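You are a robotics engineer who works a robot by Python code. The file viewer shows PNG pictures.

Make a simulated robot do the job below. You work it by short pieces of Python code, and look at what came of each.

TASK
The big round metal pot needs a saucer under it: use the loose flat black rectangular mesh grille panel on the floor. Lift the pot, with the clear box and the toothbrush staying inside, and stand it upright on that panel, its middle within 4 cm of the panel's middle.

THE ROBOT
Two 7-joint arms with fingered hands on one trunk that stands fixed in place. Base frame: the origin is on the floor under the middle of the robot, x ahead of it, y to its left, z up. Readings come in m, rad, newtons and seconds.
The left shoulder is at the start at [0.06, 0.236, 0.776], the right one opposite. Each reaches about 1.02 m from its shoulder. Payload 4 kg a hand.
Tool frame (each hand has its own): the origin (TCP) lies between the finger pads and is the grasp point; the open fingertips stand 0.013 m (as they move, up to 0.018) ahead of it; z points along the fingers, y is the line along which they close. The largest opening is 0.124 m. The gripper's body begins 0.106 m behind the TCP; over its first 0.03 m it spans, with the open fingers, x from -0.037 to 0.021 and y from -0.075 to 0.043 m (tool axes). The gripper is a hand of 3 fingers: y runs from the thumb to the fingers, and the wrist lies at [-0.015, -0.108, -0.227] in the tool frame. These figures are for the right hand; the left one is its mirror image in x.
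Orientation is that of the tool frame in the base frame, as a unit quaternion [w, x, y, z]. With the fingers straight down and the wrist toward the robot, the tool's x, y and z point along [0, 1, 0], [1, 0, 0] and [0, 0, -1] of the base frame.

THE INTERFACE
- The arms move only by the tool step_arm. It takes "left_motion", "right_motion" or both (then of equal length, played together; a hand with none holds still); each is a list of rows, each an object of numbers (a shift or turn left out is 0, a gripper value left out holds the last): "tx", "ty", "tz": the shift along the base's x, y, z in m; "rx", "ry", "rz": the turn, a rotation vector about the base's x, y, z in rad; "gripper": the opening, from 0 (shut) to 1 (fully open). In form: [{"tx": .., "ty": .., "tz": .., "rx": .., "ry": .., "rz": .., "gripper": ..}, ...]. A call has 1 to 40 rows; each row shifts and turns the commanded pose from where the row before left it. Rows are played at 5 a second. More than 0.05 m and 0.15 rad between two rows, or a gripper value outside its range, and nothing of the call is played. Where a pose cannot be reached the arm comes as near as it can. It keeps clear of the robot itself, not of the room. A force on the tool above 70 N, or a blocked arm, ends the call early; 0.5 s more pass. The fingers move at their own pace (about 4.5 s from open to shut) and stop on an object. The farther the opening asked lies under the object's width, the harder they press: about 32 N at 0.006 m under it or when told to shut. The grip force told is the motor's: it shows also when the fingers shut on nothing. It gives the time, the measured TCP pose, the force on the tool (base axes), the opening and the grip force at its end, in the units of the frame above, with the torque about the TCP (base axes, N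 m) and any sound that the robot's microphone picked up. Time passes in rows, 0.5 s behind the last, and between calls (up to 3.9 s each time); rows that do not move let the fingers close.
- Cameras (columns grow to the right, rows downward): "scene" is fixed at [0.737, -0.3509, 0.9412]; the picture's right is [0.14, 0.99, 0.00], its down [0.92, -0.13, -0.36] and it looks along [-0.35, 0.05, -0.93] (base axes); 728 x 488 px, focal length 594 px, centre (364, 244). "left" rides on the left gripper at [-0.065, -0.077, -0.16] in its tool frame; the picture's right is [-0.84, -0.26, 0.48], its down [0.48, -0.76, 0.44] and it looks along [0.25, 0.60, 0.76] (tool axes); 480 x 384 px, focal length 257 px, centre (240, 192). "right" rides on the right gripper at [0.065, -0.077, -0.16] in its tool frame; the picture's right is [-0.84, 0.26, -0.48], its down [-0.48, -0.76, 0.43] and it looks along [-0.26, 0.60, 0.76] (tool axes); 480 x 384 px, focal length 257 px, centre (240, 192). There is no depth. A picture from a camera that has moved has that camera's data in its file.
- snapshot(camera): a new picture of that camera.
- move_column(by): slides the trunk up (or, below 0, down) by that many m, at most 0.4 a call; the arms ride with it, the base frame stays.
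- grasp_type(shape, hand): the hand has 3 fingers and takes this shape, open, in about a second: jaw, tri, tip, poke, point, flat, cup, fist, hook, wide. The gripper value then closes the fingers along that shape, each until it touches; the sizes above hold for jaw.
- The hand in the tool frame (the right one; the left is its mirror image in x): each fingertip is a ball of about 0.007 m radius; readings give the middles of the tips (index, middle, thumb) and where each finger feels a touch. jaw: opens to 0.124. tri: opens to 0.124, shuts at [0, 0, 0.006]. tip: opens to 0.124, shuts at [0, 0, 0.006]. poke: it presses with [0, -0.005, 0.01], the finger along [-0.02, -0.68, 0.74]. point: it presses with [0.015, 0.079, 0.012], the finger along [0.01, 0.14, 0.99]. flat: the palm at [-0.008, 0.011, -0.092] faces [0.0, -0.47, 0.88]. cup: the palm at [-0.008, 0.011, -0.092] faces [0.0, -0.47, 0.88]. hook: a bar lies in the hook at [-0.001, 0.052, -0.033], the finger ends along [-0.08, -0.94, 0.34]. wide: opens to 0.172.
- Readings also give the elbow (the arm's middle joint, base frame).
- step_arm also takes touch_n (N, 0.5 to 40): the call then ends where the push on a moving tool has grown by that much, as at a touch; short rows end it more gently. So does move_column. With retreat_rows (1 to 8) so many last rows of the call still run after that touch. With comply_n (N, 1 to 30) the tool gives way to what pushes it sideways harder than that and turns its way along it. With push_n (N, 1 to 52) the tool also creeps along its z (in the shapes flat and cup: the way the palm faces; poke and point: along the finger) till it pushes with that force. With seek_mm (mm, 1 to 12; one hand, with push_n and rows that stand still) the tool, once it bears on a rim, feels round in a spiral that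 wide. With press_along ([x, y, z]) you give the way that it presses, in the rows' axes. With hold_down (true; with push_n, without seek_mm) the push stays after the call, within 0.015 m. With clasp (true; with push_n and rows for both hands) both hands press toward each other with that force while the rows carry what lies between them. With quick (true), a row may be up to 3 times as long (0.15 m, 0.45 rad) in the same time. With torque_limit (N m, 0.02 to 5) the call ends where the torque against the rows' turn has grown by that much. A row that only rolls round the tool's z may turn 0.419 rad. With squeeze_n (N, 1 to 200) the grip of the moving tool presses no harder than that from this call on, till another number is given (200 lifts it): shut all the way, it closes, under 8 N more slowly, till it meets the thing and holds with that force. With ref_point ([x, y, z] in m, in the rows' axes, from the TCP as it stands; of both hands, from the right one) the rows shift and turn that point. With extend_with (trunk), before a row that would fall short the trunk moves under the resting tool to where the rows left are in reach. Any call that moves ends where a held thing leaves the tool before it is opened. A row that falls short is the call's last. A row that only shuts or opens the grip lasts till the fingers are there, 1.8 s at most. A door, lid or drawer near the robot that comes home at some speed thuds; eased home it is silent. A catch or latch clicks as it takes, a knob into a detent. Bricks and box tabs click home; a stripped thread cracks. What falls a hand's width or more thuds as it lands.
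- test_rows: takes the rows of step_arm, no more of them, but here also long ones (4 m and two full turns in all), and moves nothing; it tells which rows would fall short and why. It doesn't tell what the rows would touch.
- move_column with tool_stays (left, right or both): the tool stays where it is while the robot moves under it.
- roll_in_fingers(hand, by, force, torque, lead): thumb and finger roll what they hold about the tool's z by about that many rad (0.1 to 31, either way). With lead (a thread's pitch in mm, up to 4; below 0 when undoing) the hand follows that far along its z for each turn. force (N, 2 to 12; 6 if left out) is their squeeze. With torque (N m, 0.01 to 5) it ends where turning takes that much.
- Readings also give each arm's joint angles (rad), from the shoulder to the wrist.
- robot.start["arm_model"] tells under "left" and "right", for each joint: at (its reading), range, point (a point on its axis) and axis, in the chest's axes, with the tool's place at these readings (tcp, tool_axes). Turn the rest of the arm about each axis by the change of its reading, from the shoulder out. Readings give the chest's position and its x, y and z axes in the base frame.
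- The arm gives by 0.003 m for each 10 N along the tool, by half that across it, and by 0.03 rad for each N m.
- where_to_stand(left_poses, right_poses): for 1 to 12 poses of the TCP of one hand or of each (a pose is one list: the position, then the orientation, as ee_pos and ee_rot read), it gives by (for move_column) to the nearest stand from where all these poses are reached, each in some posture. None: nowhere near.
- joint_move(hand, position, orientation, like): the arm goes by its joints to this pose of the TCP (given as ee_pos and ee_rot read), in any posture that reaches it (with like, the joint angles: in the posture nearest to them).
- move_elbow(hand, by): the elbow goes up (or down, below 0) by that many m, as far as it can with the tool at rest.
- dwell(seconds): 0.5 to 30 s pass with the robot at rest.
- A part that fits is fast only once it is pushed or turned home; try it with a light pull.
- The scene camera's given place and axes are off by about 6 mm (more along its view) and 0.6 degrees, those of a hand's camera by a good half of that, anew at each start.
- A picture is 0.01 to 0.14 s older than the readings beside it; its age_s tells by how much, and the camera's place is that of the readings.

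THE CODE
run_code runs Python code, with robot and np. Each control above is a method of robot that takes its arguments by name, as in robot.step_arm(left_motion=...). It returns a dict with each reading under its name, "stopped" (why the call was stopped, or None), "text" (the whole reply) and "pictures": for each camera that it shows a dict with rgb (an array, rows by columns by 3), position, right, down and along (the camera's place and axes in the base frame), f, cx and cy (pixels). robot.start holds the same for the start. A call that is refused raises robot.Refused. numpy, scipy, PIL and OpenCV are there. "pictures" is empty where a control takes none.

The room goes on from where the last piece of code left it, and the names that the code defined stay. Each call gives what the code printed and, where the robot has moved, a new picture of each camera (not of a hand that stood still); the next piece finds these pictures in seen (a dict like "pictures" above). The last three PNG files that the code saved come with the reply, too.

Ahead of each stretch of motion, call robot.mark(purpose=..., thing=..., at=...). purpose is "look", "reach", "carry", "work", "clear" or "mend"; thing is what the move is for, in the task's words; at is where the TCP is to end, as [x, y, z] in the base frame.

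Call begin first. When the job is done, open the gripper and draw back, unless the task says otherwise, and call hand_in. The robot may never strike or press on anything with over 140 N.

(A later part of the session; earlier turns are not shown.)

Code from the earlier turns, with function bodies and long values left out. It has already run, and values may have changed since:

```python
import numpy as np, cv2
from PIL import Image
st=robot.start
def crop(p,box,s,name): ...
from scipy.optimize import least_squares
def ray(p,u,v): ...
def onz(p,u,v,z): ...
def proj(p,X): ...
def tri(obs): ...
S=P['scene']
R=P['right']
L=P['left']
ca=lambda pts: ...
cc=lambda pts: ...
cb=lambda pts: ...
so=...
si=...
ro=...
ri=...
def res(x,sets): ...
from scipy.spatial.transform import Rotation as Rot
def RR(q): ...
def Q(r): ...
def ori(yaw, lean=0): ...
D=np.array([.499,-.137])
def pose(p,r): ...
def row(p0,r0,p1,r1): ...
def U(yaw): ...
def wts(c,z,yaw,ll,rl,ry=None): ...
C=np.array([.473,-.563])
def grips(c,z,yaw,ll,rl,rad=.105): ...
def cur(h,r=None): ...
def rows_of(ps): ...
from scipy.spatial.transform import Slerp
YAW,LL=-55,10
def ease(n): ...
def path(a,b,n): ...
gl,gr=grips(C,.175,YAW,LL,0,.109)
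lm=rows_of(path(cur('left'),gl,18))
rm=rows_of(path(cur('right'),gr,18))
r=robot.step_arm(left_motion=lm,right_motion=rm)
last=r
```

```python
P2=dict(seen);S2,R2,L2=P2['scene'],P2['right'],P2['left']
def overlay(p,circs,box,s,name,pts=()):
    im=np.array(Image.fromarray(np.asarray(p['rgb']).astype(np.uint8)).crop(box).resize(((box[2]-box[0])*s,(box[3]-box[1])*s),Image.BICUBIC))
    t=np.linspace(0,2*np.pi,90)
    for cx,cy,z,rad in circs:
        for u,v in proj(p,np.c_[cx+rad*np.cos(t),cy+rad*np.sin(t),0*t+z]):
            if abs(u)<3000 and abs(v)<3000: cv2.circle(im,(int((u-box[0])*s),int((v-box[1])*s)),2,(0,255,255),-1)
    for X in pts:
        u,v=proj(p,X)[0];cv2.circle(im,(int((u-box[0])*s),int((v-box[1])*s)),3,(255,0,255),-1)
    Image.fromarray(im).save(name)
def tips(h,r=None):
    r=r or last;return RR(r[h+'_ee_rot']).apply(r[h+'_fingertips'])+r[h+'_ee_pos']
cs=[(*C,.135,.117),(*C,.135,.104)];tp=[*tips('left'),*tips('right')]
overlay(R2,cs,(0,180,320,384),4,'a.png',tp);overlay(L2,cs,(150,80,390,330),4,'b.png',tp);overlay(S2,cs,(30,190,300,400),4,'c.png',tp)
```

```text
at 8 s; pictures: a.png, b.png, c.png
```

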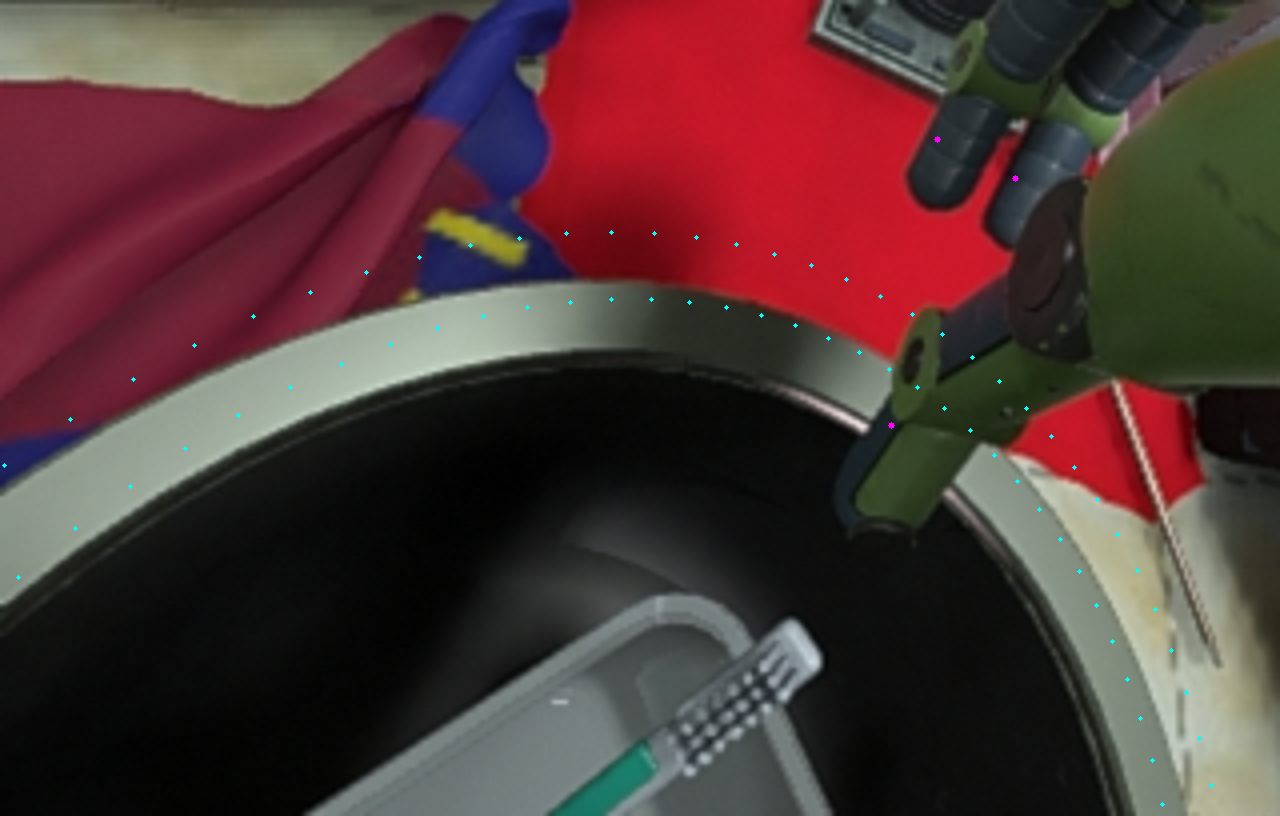

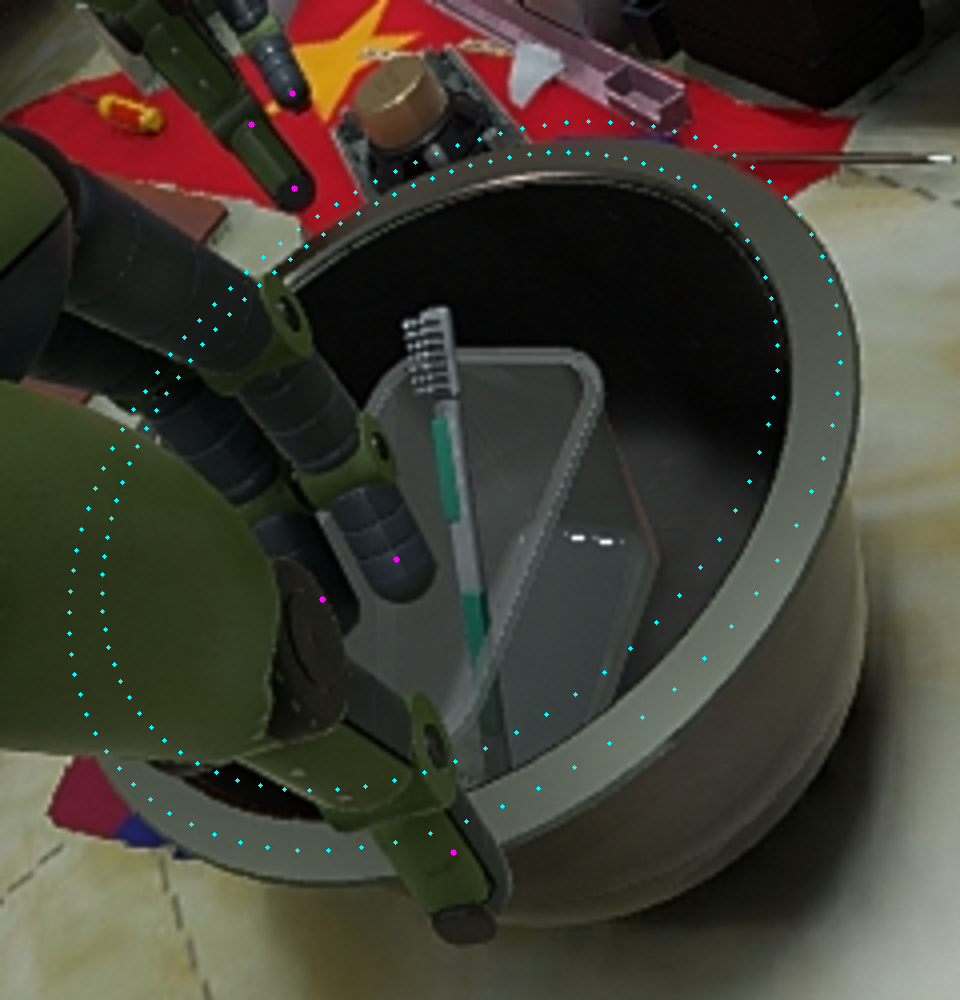

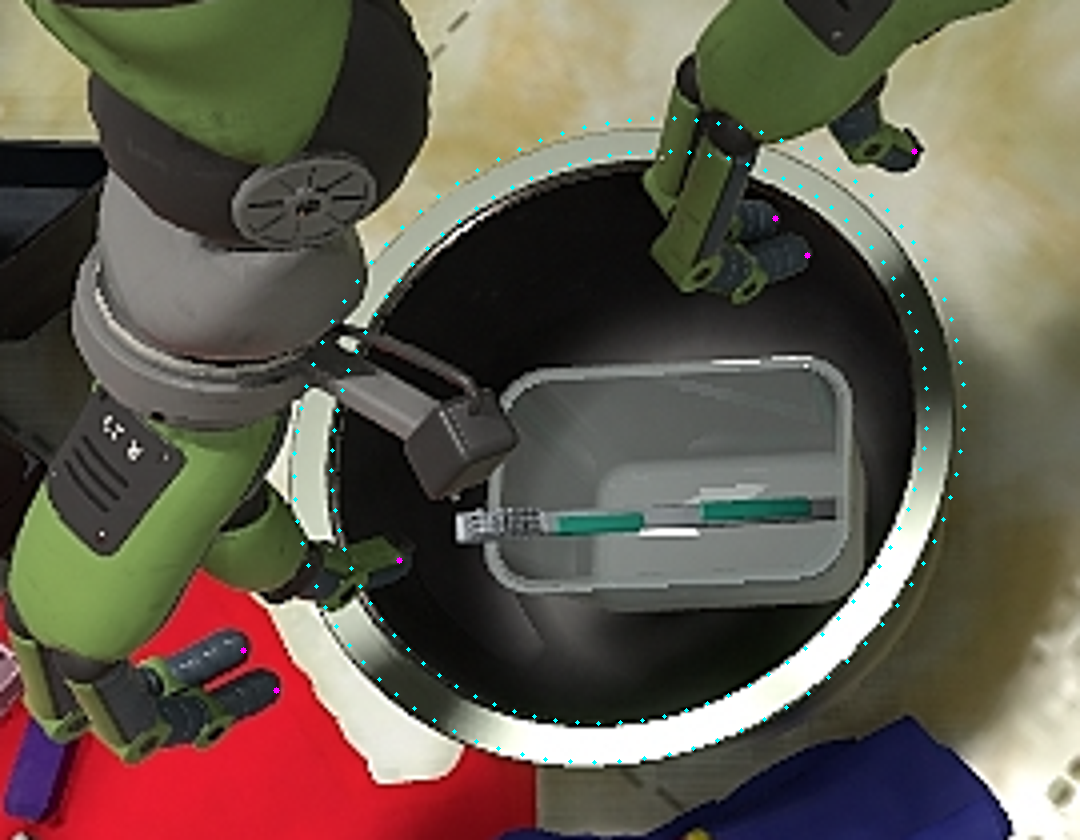

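```python
for k in('right','left'):
    print({a:b for a,b in P2[k].items() if a!='rgb'})
    s=robot.snapshot(camera=k);P2[k]=s['pictures'][k];print({a:b for a,b in P2[k].items() if a!='rgb'})
print(s['text'])
R2,L2=P2['right'],P2['left']
overlay(R2,cs,(0,180,320,384),4,'a.png',tp);overlay(L2,cs,(150,80,390,330),4,'b.png',tp)
overlay(R,cs,(160,140,320,384),4,'c.png',tips('right',st))
```

```text
{'position': array([ 0.5435, -0.5517,  0.3334]), 'right': array([-0.5376, -0.6916,  0.4824]), 'down': array([-0.8329,  0.3465, -0.4314]), 'along': array([ 0.1313, -0.6337, -0.7624]), 'f': 257.3, 'cx': 240.0, 'cy': 192.0, 'age_s': 0.034}
{'position': array([ 0.5435, -0.5517,  0.3334]), 'right': array([-0.5376, -0.6916,  0.4824]), 'down': array([-0.8329,  0.3465, -0.4314]), 'along': array([ 0.1313, -0.6337, -0.7624]), 'f': 257.3, 'cx': 240.0, 'cy': 192.0, 'age_s': 0.034}
{'position': array([ 0.2997, -0.4267,  0.3217]), 'right': array([-0.7825, -0.344 , -0.5189]), 'down': array([ 0.0065,  0.8289, -0.5593]), 'along': array([ 0.6226, -0.4411, -0.6465]), 'f': 257.3, 'cx': 240.0, 'cy': 192.0, 'age_s': 0.024}
{'position': array([ 0.2997, -0.4267,  0.3217]), 'right': array([-0.7825, -0.344 , -0.5189]), 'down': array([ 0.0065,  0.8289, -0.5593]), 'along': array([ 0.6226, -0.4411, -0.6465]), 'f': 257.3, 'cx': 240.0, 'cy': 192.0, 'age_s': 0.024}
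taken
at 8 s; pictures: a.png, b.png, c.png
```

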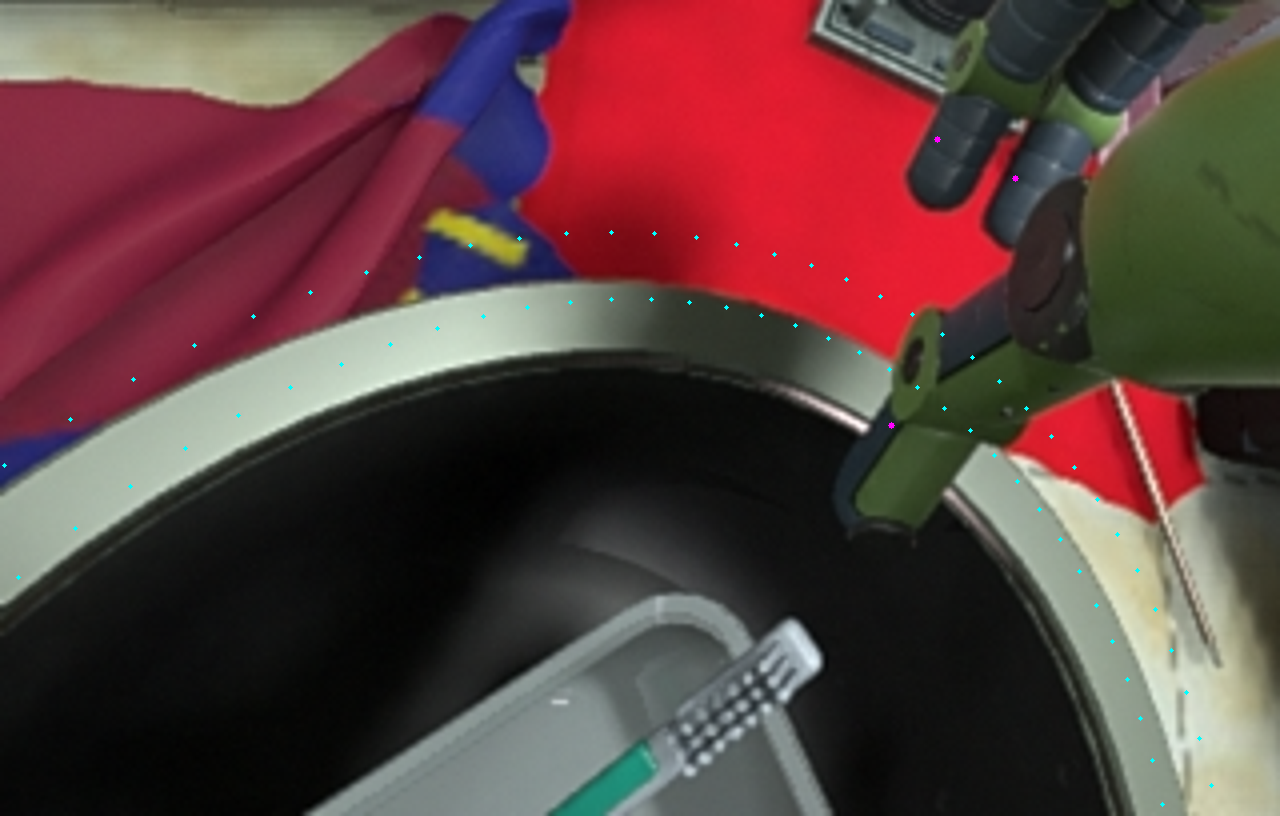

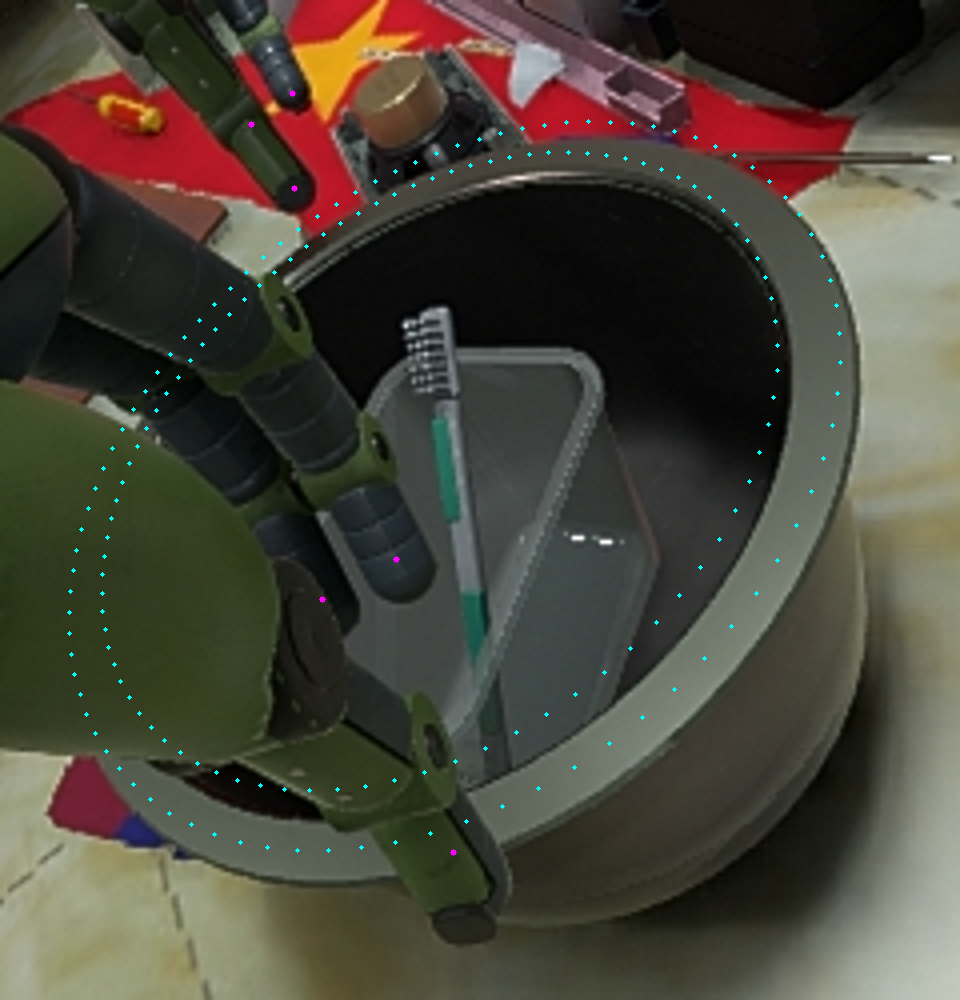

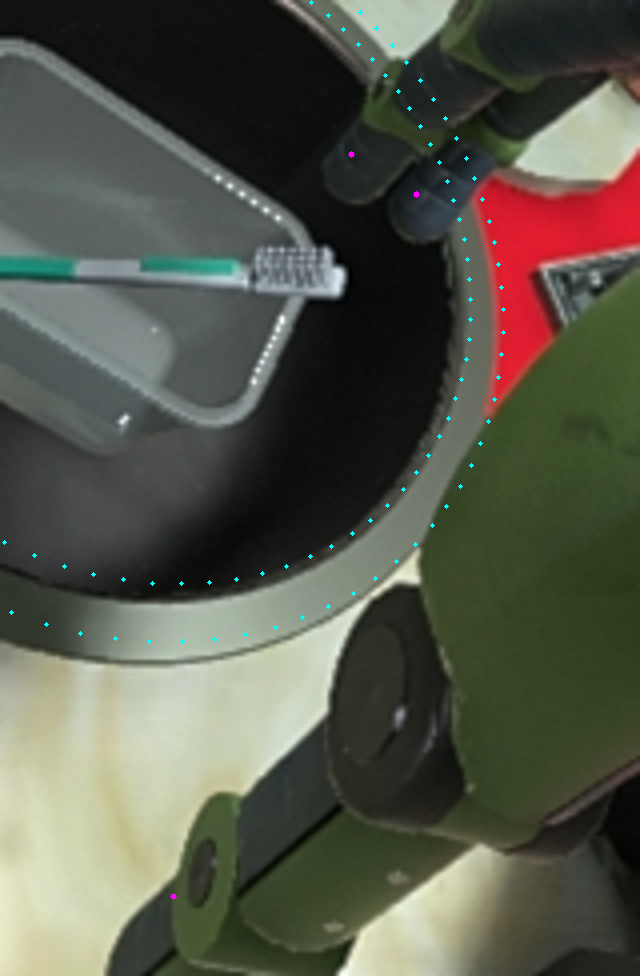

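```python
cr2=lambda pts:[(x/4,180+y/4) for x,y in pts]
cl2=lambda pts:[(150+x/4,80+y/4) for x,y in pts]
cs2=lambda pts:[(30+x/4,190+y/4) for x,y in pts]
r2o=cr2([(0,490),(190,379),(400,303),(600,279),(740,298),(870,348),(1050,492),(1130,625),(1186,790)])
r2i=cr2([(0,607),(200,472),(400,385),(600,349),(740,366),(860,417),(980,510),(1070,640),(1130,800)])
l2o=cl2([(330,225),(450,162),(600,138),(740,165),(830,260),(861,390),(825,560),(720,715),(580,822),(330,885),(200,860),(120,800)])
l2i=cl2([(330,245),(450,188),(580,170),(700,198),(770,280),(792,390),(755,540),(660,665),(530,765),(300,822),(200,797)])
def adj(p,e):
    q=dict(p);M=np.c_[p['right'],p['down'],p['along']]
    q['position']=p['position']+M@e[:3];M2=M@Rot.from_rotvec(e[3:]).as_matrix()
    q['right'],q['down'],q['along']=M2.T;return q
def full(x,wt):
    eS,eR,eL=x[5:11],x[11:17],x[17:23]
    s,r1,r2,l1,l2=adj(S,eS),adj(R,eR),adj(R2,eR),adj(L,eL),adj(L2,eL)
    out=list(np.array(res(x,[(s,so,0),(s,si,1),(r1,ro,0),(r1,ri,1),(r2,r2o,0),(r2,r2i,1),(l2,l2o,0),(l2,l2i,1)]))/.0015)
    def pt(p,X,uv,sg): out.extend(((proj(p,X)-np.array(uv))/sg).ravel())
    B=x[23:26]
    pt(s,B,ca([(322,607)]),1.);pt(r1,B,cc([(745,482)]),1.5);pt(r2,B,cr2([(808,642)]),2);pt(l2,B,cl2([(437,310)]),1.5)
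    pt(r2,tips('right')[:2],cr2([(940,178),(1018,218)]),wt);pt(r1,tips('right',st)[:2],[(160+353/4,140+175/4),(160+418/4,140+214/4)],wt)
    pt(l2,tips('left')[:2],cl2([(403,570),(328,608)]),wt);pt(l2,tips('right')[:1],cl2([(293,95)]),wt/2)
    pt(s,tips('right')[:2],cs2([(264,687),(234,643)]),wt*.7);pt(s,tips('left')[:2],cs2([(762,213),(797,248)]),wt*.7)
    K=x[26:29]
    pt(s,K,cb([(182,586)]),1.);pt(l1,K,[(260+1062/5,290+241/5)],1.5)
    out+=list(eS/[.005,.005,.009,.008,.008,.008])+list(eR/[.003,.003,.004,.005,.005,.005])+list(eL/[.003,.003,.004,.005,.005,.005])
    return out
for wt in(100,3):
    f=least_squares(full,np.r_[C,.13,.117,.104,np.zeros(18),.494,-.629,.112,.55,-.25,.01],args=(wt,))
    sd=np.sqrt(np.diag(np.linalg.inv(f.jac.T@f.jac)))
    print(f.x[:5].round(4),sd[:5].round(4),f.cost,'\n',f.x[5:23].reshape(3,6).round(4),f.x[23:].round(4),sd[23:].round(4))
eS,eR,eL=f.x[5:11],f.x[11:17],f.x[17:23];FIT=f.x[:5]
for z in (0.01,.02):
    c=np.array([onz(adj(S,eS),u,v,z) for u,v in cb([(100,172),(878,135),(953,580),(132,615)])]);print(z,c.round(4),c.mean(0))
crop(S2,(380,235,570,355),6,'a.png')
```

```text
[ 0.4732 -0.5585  0.1345  0.1162  0.103 ] [0.0012 0.0009 0.0025 0.0005 0.0004] 18.001659889183674 
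 [[ 0.0031 -0.0007 -0.0016  0.003   0.0045 -0.002 ]
 [-0.0003 -0.0045  0.0055  0.0023 -0.0035 -0.004 ]
 [-0.003  -0.002   0.0062 -0.0003 -0.0004 -0.0009]] [ 0.4945 -0.6226  0.1173  0.5514 -0.2498  0.031 ] [0.0015 0.0013 0.0031 0.0021 0.002  0.0122]
[ 0.4758 -0.5587  0.1331  0.1164  0.1033] [0.0008 0.0007 0.0012 0.0004 0.0004] 45.87255439963753 
 [[ 0.0027  0.0007 -0.0039  0.0017  0.0057 -0.0028]
 [-0.0012 -0.0061  0.0074  0.0002 -0.0002  0.0027]
 [-0.0029 -0.0018  0.0083 -0.0036 -0.0059 -0.0101]] [ 0.497  -0.623   0.1162  0.5542 -0.2494  0.0304] [0.0011 0.0012 0.0022 0.0019 0.0017 0.0112]
0.01 [[ 0.4083 -0.2505  0.01  ]
 [ 0.4323  0.0115  0.01  ]
 [ 0.5835 -0.0031  0.01  ]
 [ 0.5574 -0.2642  0.01  ]] [ 0.49538245 -0.12657948  0.01      ]
0.02 [[ 0.4119 -0.2515  0.02  ]
 [ 0.4356  0.0076  0.02  ]
 [ 0.5852 -0.0068  0.02  ]
 [ 0.5593 -0.2651  0.02  ]] [ 0.49799384 -0.12895395  0.02      ]
at 8 s; pictures: a.png
```

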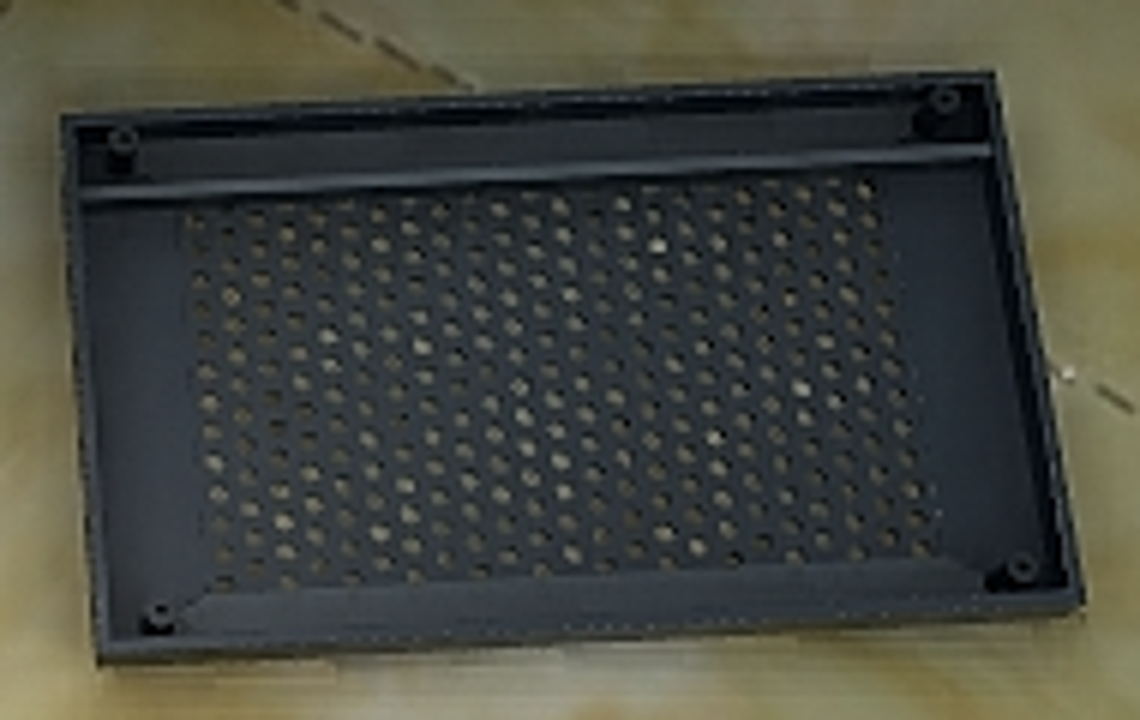

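```python
C=np.array([.4745,-.5586]);u=U(YAW)
cmdL,cmdR=gl,gr
gl=(np.r_[C-.106*u,.119],ori(YAW,LL));gr=(np.r_[C+.1045*u,.119],ori(YAW,0))
lm=rows_of(path(cmdL,gl,8));rm=rows_of(path(cmdR,gr,8))
robot.mark(purpose='reach',thing='big round metal pot',at=[float(x) for x in gr[0]])
r=robot.step_arm(left_motion=lm,right_motion=rm,touch_n=5);print(r['text']);last=r
cmdL,cmdR=gl,gr
```

```text
clock: 10.6
left_ee_pos: [0.4139, -0.4707, 0.1197]
left_ee_rot: [0.083, 0.949, 0.302, 0.026]
left_wrist_force: [-0.7, 0.3, 0.3]
left_ft_torque: [0.0, -0.01, 0.0]
left_gripper_width: 0.0392
left_grasp_force: 0.1
left_shape: jaw
left_fingertips: [[-0.0087, 0.0265, 0.0047], [0.0091, 0.0269, 0.0053], [-0.0004, -0.0276, 0.0079]]
left_touch: [-, -, [-0.0026, -0.0079, -0.013]]
left_joint angles: [-0.946, 1.878, 0.075, 0.96, 0.677, -0.321, -0.845]
left_elbow: [0.272, -0.102, 0.6006]
right_ee_pos: [0.5339, -0.6438, 0.1204]
right_ee_rot: [-0.002, 0.954, 0.301, 0.0]
right_wrist_force: [0.9, 0.0, 0.2]
right_ft_torque: [0.03, 0.02, -0.04]
right_gripper_width: 0.0391
right_grasp_force: 0.1
right_shape: jaw
right_fingertips: [[0.0088, 0.0274, 0.0053], [-0.0093, 0.0278, 0.0049], [-0.0004, -0.026, 0.0079]]
right_joint angles: [0.641, 1.107, -0.218, 1.585, 0.454, -0.454, -0.265]
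right_elbow: [0.3546, -0.5012, 0.7042]
left joints allow a turn about the tool's z of: [1.047, -0.873]
right joints allow a turn about the tool's z of: [2.269, -2.443]
trunk travel left (down, up): [-0.009, 0.581]
chest position: [0.0013, -0.0011, 0.6448]
chest axes: [[1.0, 0.0, -0.0019], [0.0, 1.0, 0.0025], [0.0019, -0.0025, 1.0]]
at 11 s; pictures: scene, right, left
```

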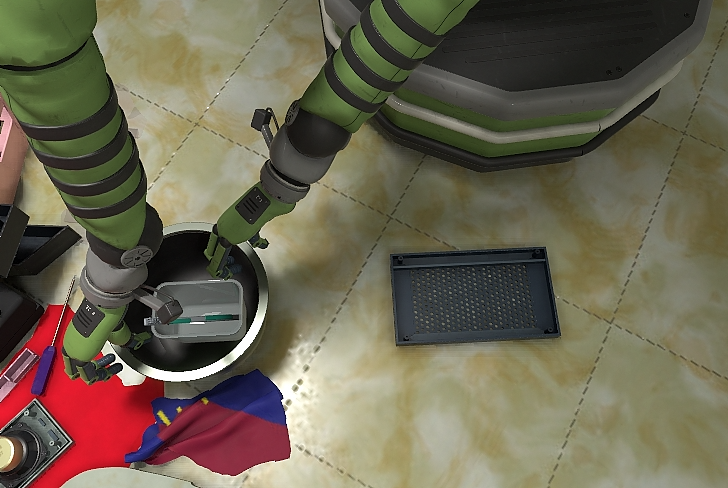

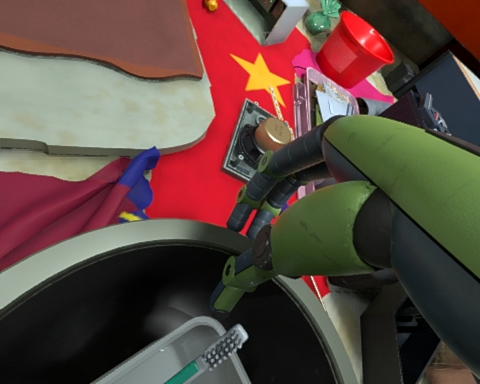

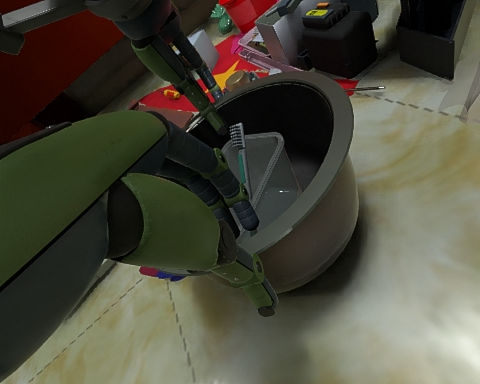

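```python
P3=dict(seen)
cs=[(*C,.134,.1163),(*C,.134,.103)];tp=[*tips('left'),*tips('right')]
overlay(adj(P3['right'],eR),cs,(150,150,330,384),5,'a.png',tp);overlay(adj(P3['left'],eL),cs,(150,60,370,330),4,'b.png',tp);overlay(adj(P3['scene'],eS),cs,(50,200,290,400),4,'c.png',tp)
```

```text
at 11 s; pictures: a.png, b.png, c.png
```

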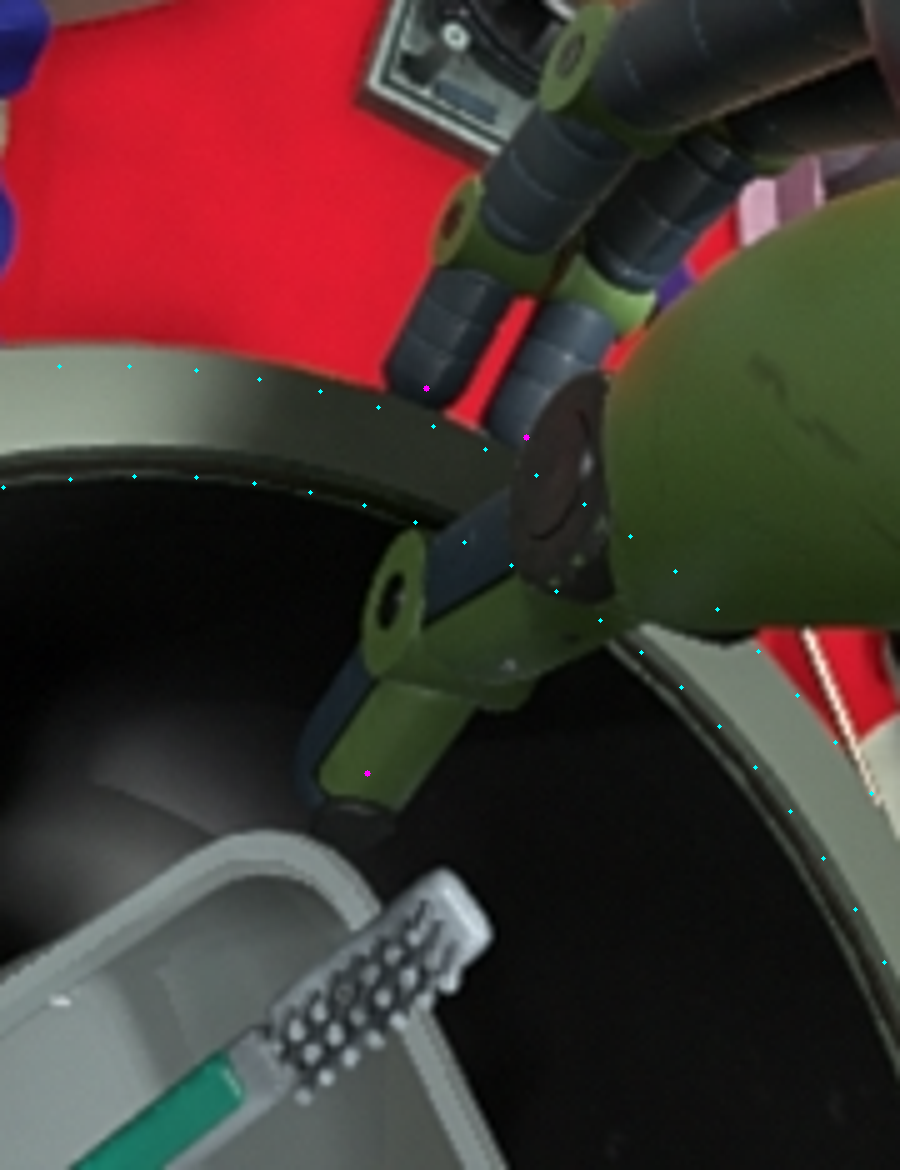

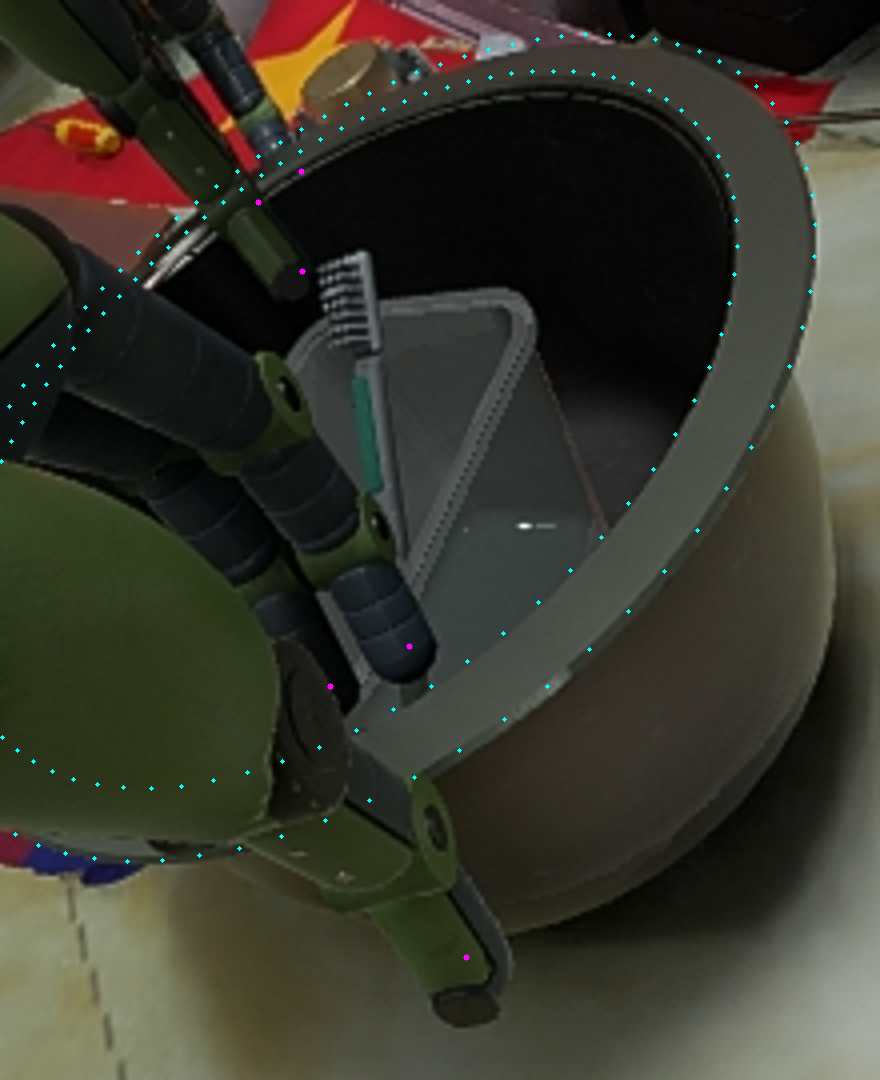

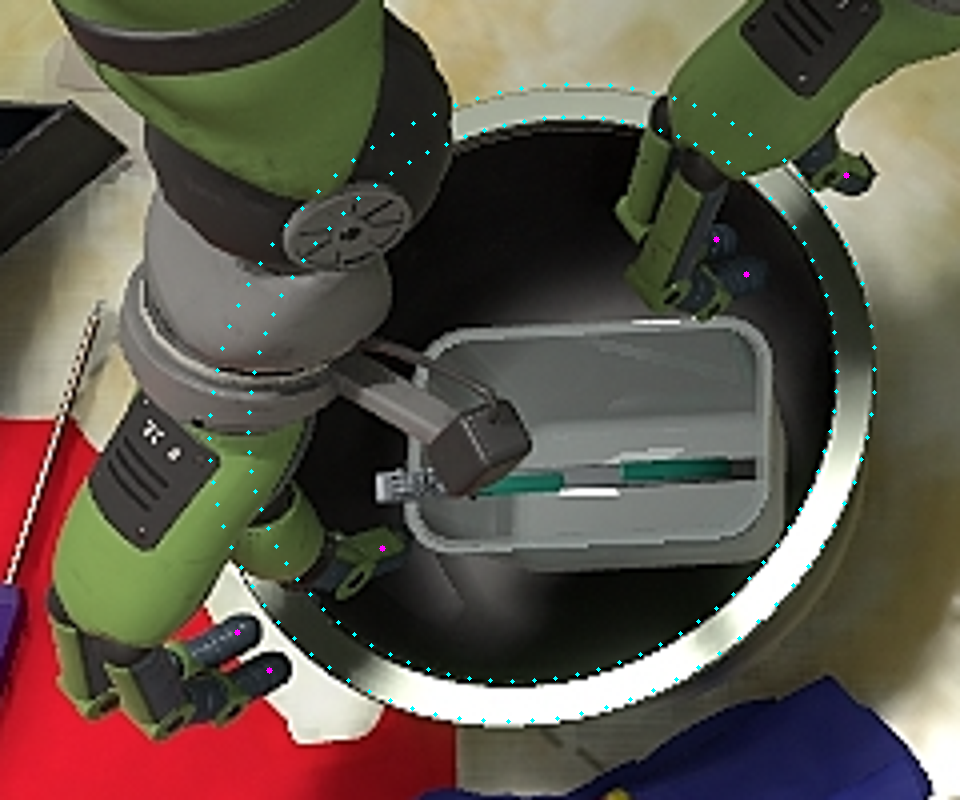

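```python
sh=np.r_[-u*.004,0]
gl=(cmdL[0]+sh,cmdL[1]);gr=(cmdR[0]+sh,cmdR[1])
n=8
lm=rows_of(path(cmdL,gl,n));rm=rows_of(path(cmdR,gr,n))
for i,(a,b) in enumerate(zip(lm,rm)): a['gripper']=b['gripper']=float(.32*(1-(i+1)/n))
lm+=[{'gripper':0.}]*3;rm+=[{'gripper':0.}]*3
robot.mark(purpose='reach',thing='big round metal pot',at=[float(x) for x in gr[0]])
r=robot.step_arm(left_motion=lm,right_motion=rm,squeeze_n=25);print(r['text']);last=r
cmdL,cmdR=gl,gr
```

```text
clock: 14.8
left_ee_pos: [0.4141, -0.469, 0.1202]
left_ee_rot: [0.087, 0.949, 0.302, 0.027]
left_wrist_force: [2.3, -1.4, 0.7]
left_mean force: [0.85, -2.07, 2.08]
left_ft_torque: [-0.19, -0.21, 0.05]
left_gripper_width: 0.0215
left_grasp_force: 23.6
left_shape: jaw
left_fingertips: [[-0.009, 0.018, 0.0051], [0.0086, 0.0202, 0.0054], [0.0004, -0.0127, 0.0091]]
left_touch: [[-0.0084, 0.0144, 0.0034], [0.0086, 0.0154, 0.0033], [-0.0027, -0.0031, -0.0112]]
left_joint angles: [-0.934, 1.871, 0.093, 0.983, 0.641, -0.346, -0.829]
left_elbow: [0.2753, -0.0961, 0.6019]
right_ee_pos: [0.5316, -0.6403, 0.1182]
right_ee_rot: [-0.002, 0.954, 0.301, -0.001]
right_wrist_force: [-0.4, 1.5, -0.6]
right_mean force: [-0.94, 1.54, 0.0]
right_ft_torque: [-0.01, 0.05, 0.01]
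right_gripper_width: 0.0069
right_grasp_force: 24.7
right_shape: jaw
right_fingertips: [[0.0073, 0.0123, 0.0036], [-0.0095, 0.0101, 0.0029], [-0.0012, -0.0062, 0.007]]
right_touch: [[0.0078, 0.0203, -0.0085], [-0.0085, 0.0069, 0.0019], [0.0011, 0.0033, -0.0089]]
right_joint angles: [0.641, 1.107, -0.216, 1.593, 0.45, -0.463, -0.264]
right_elbow: [0.3512, -0.5006, 0.7005]
left joints allow a turn about the tool's z of: [1.047, -0.873]
right joints allow a turn about the tool's z of: [2.269, -2.618]
trunk travel left (down, up): [-0.009, 0.581]
chest position: [0.0014, -0.0012, 0.6447]
chest axes: [[1.0, 0.0, -0.002], [0.0, 1.0, 0.0026], [0.002, -0.0026, 1.0]]
at 15 s; pictures: scene, right, left
```

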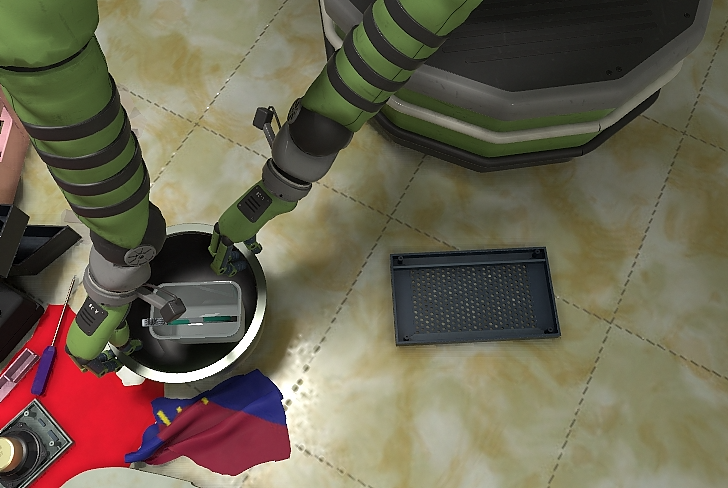

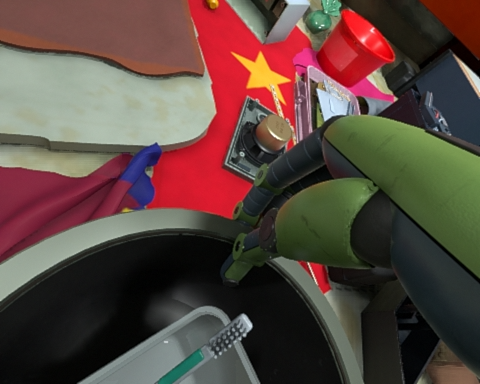

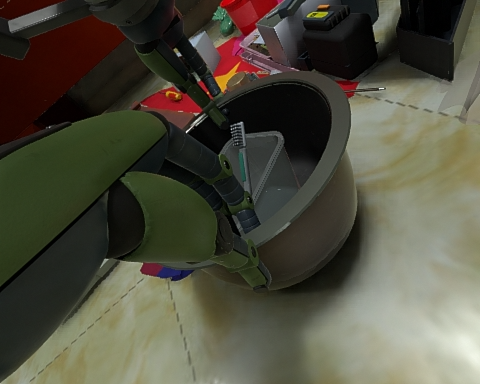

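```python
sh=np.r_[0,0,.065]
gl=(cmdL[0]+sh,cmdL[1]);gr=(cmdR[0]+sh,cmdR[1])
lm=rows_of(path(cmdL,gl,10));rm=rows_of(path(cmdR,gr,10))
robot.mark(purpose='carry',thing='big round metal pot',at=[float(x) for x in gr[0]])
r=robot.step_arm(left_motion=lm,right_motion=rm);print(r['text']);last=r
cmdL,cmdR=gl,gr
```

```text
clock: 17.4
left_ee_pos: [0.412, -0.4676, 0.1835]
left_ee_rot: [0.087, 0.949, 0.301, 0.027]
left_wrist_force: [1.5, -1.9, -0.6]
left_ft_torque: [-0.22, -0.19, -0.02]
left_gripper_width: 0.0202
left_grasp_force: 25.1
left_shape: jaw
left_fingertips: [[-0.0078, 0.0182, 0.0053], [0.0097, 0.0199, 0.0053], [-0.0004, -0.0134, 0.008]]
left_touch: [[-0.0068, 0.0144, 0.0039], [0.01, 0.016, 0.0041], [-0.0024, -0.0014, -0.0103]]
left_joint angles: [-0.96, 1.707, 0.082, 1.154, 0.677, -0.354, -0.824]
left_elbow: [0.2798, -0.0955, 0.6677]
right_ee_pos: [0.5315, -0.64, 0.1858]
right_ee_rot: [0.0, 0.954, 0.301, -0.002]
right_wrist_force: [-0.8, 2.4, -4.5]
right_ft_torque: [-0.08, 0.0, -0.07]
right_gripper_width: 0.0092
right_grasp_force: 24.0
right_shape: jaw
right_fingertips: [[0.0083, 0.0112, 0.0037], [-0.0095, 0.0101, 0.0029], [0.0003, -0.0059, 0.0084]]
right_touch: [[0.0087, 0.0152, -0.0042], [-0.0082, 0.0057, 0.0028], [0.0021, 0.0035, -0.0095]]
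right_joint angles: [0.588, 0.953, -0.243, 1.719, 0.499, -0.435, -0.304]
right_elbow: [0.3443, -0.495, 0.7646]
left joints allow a turn about the tool's z of: [1.396, -1.222]
right joints allow a turn about the tool's z of: [5.76, -3.491]
trunk travel left (down, up): [-0.009, 0.581]
chest position: [0.0009, -0.0012, 0.6452]
chest axes: [[1.0, 0.0, -0.0021], [0.0, 1.0, 0.0027], [0.0021, -0.0027, 1.0]]
at 17 s; pictures: scene, right, left
```

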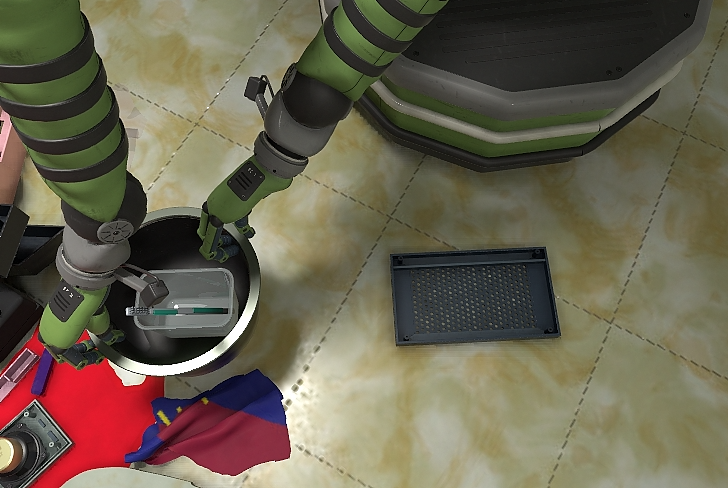

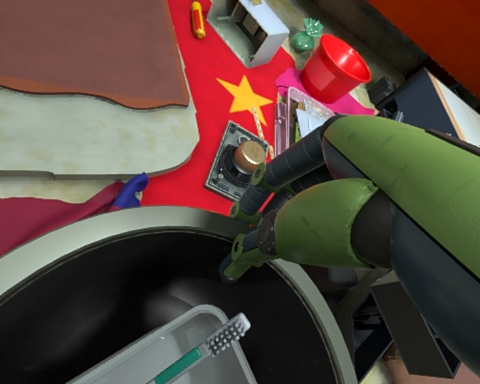

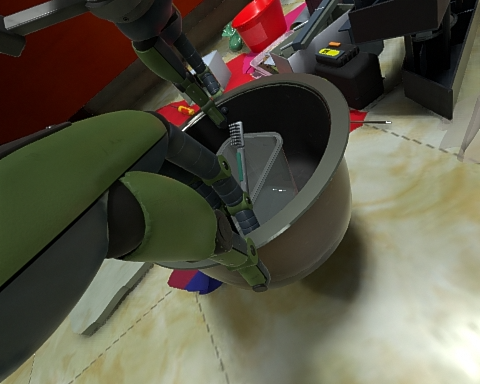

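```python
Cn=np.array([.4763,-.5603,0]);Dn=np.array([.503,-.131,0])
def carried(ps,s,dy,dz=0):
    Rz=Rot.from_euler('z',dy*s,degrees=True)
    return (Cn+(Dn-Cn)*s+Rz.apply(ps[0]-Cn)+[0,0,dz],Rz*ps[1])
for dy in(0,-8,-15):
    Ls=[carried(cmdL,s,dy) for s in ease(28)]+[carried(cmdL,1,dy,-.035),carried(cmdL,1,dy,-.07)]
    Rs=[carried(cmdR,s,dy) for s in ease(28)]+[carried(cmdR,1,dy,-.035),carried(cmdR,1,dy,-.07)]
    print(dy,robot.test_rows(left_motion=rows_of(Ls),right_motion=rows_of(Rs))['text'])
```

```text
0 left hand would fall short: row 30 (row 30: the arm would meet the robot's body; short by 0.006 m and 0.0 rad; no clear posture reaches the last pose from here; it does with the tool turned by [0.209, 0.157, 0.0] rad about the base axes; with extend_with the robot looks for a place from which the rows are in reach)
left fingertips at the last pose, as now bent (base frame): [[0.443, -0.058, 0.112], [0.459, -0.049, 0.112], [0.433, -0.03, 0.104]]
right fingertips at the last pose, as now bent (base frame): [[0.572, -0.215, 0.111], [0.556, -0.226, 0.112], [0.556, -0.208, 0.107]]
-8 every row is in reach
left fingertips at the last pose, as now bent (base frame): [[0.453, -0.05, 0.112], [0.47, -0.044, 0.112], [0.447, -0.021, 0.104]]
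right fingertips at the last pose, as now bent (base frame): [[0.56, -0.224, 0.111], [0.543, -0.232, 0.112], [0.545, -0.214, 0.107]]
-15 every row is in reach
left fingertips at the last pose, as now bent (base frame): [[0.464, -0.045, 0.112], [0.481, -0.041, 0.112], [0.461, -0.015, 0.104]]
right fingertips at the last pose, as now bent (base frame): [[0.548, -0.231, 0.111], [0.53, -0.237, 0.112], [0.534, -0.219, 0.107]]
at 21 s; pictures: scene
```

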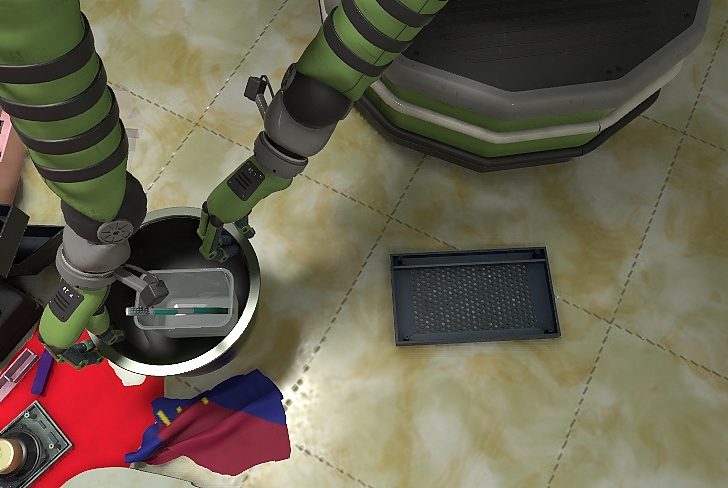

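```python
dy=-13
Ls=[carried(cmdL,s,dy) for s in ease(28)];Rs=[carried(cmdR,s,dy) for s in ease(28)]
robot.mark(purpose='carry',thing='big round metal pot',at=[float(x) for x in Rs[-1][0]])
r=robot.step_arm(left_motion=rows_of(Ls),right_motion=rows_of(Rs));print(r['text']);last=r
cmdL,cmdR=Ls[-1],Rs[-1];print(cmdL[0],cmdR[0])
```

```text
clock: 27.3
left_ee_pos: [0.4625, -0.0271, 0.184]
left_ee_rot: [0.087, 0.978, 0.191, 0.017]
left_wrist_force: [1.3, -3.1, -1.4]
left_ft_torque: [-0.2, -0.14, 0.04]
left_gripper_width: 0.0208
left_grasp_force: 25.1
left_shape: jaw
left_fingertips: [[-0.0078, 0.0182, 0.0053], [0.0097, 0.0199, 0.0053], [0.001, -0.012, 0.0087]]
left_touch: [[-0.0066, 0.0149, 0.0036], [0.0096, 0.0157, 0.0045], [-0.0015, -0.0025, -0.0103]]
left_joint angles: [0.084, 1.255, 0.147, 2.08, -0.595, -0.548, -0.731]
left_elbow: [0.4468, 0.2906, 0.7173]
right_ee_pos: [0.5387, -0.221, 0.1848]
right_ee_rot: [0.003, 0.982, 0.19, -0.002]
right_wrist_force: [-2.0, 4.5, -5.1]
right_ft_torque: [-0.06, 0.03, 0.0]
right_gripper_width: 0.0078
right_grasp_force: 24.9
right_shape: jaw
right_fingertips: [[0.0072, 0.0115, 0.0041], [-0.0091, 0.0098, 0.0036], [0.0003, -0.006, 0.0079]]
right_touch: [[0.0085, 0.0161, -0.0064], [-0.0075, 0.0063, 0.0028], [0.0023, 0.0023, -0.0105]]
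right_joint angles: [-0.017, 1.182, 0.04, 1.953, 1.339, -1.019, -0.173]
right_elbow: [0.4451, -0.2663, 0.7561]
left joints allow a turn about the tool's z of: [2.443, -1.92]
right joints allow a turn about the tool's z of: [4.712, -2.269]
trunk travel left (down, up): [-0.009, 0.581]
chest position: [0.0005, -0.0, 0.6452]
chest axes: [[1.0, 0.0, -0.0028], [0.0, 1.0, 0.0001], [0.0028, -0.0001, 1.0]]
[ 0.46042183 -0.02694843  0.184     ] [ 0.53927651 -0.22212064  0.184     ]
at 27 s; pictures: scene, right, left
```

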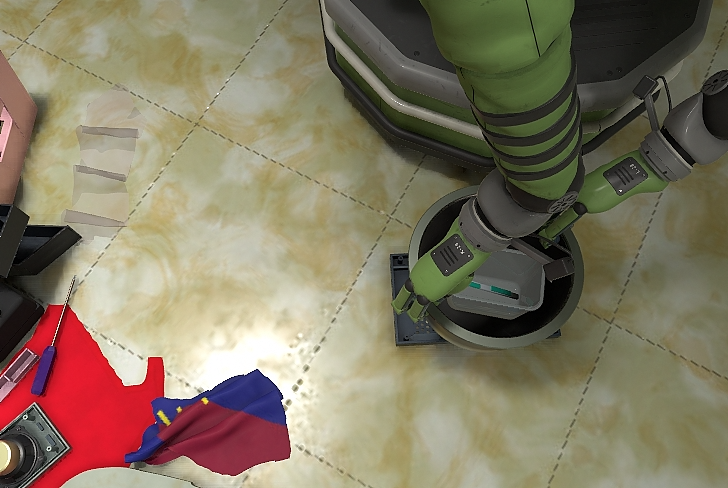

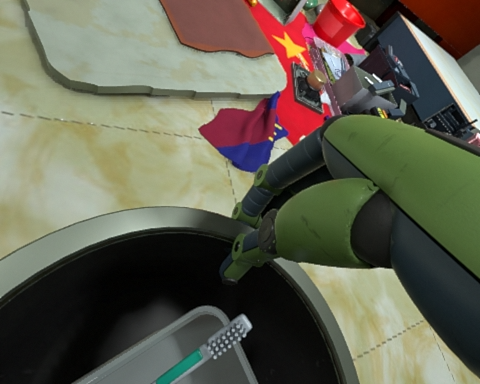

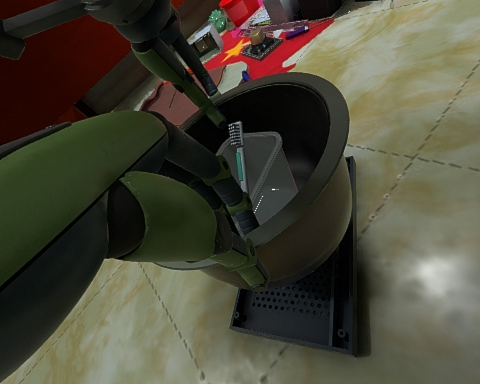

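```python
P4=dict(seen);L4=adj(P4['left'],eL);Sa=adj(S,eS)
crop(P4['left'],(210,230,380,370),7,'a.png')
c6=lambda x,y:(380+x/6,235+y/6)
for nm,a,b in(('near-left',c6(995,71),(357,356)),('far-left',c6(1085,597),(229,329)),('near-right',c6(61,115),(354,157))):
    print(nm,tri([(Sa,*a),(L4,*b)]))
overlay(adj(P4['scene'],eS),[(.503,-.131,.199,.1163),(.503,-.131,.199,.103)],(370,170,610,370),4,'b.png')
```

```text
near-left (array([0.43261114, 0.00679908, 0.01765428]), [array([-1.6, -0.9]), array([-2.1,  2.3])])
far-left (array([ 0.58295452, -0.00608531,  0.02049767]), [array([-0., -0.]), array([-0. ,  0.1])])
near-right (array([ 0.41260801, -0.25111564,  0.02141058]), [array([0.2, 0.3]), array([ 0.3, -0.3])])
at 27 s; pictures: a.png, b.png
```

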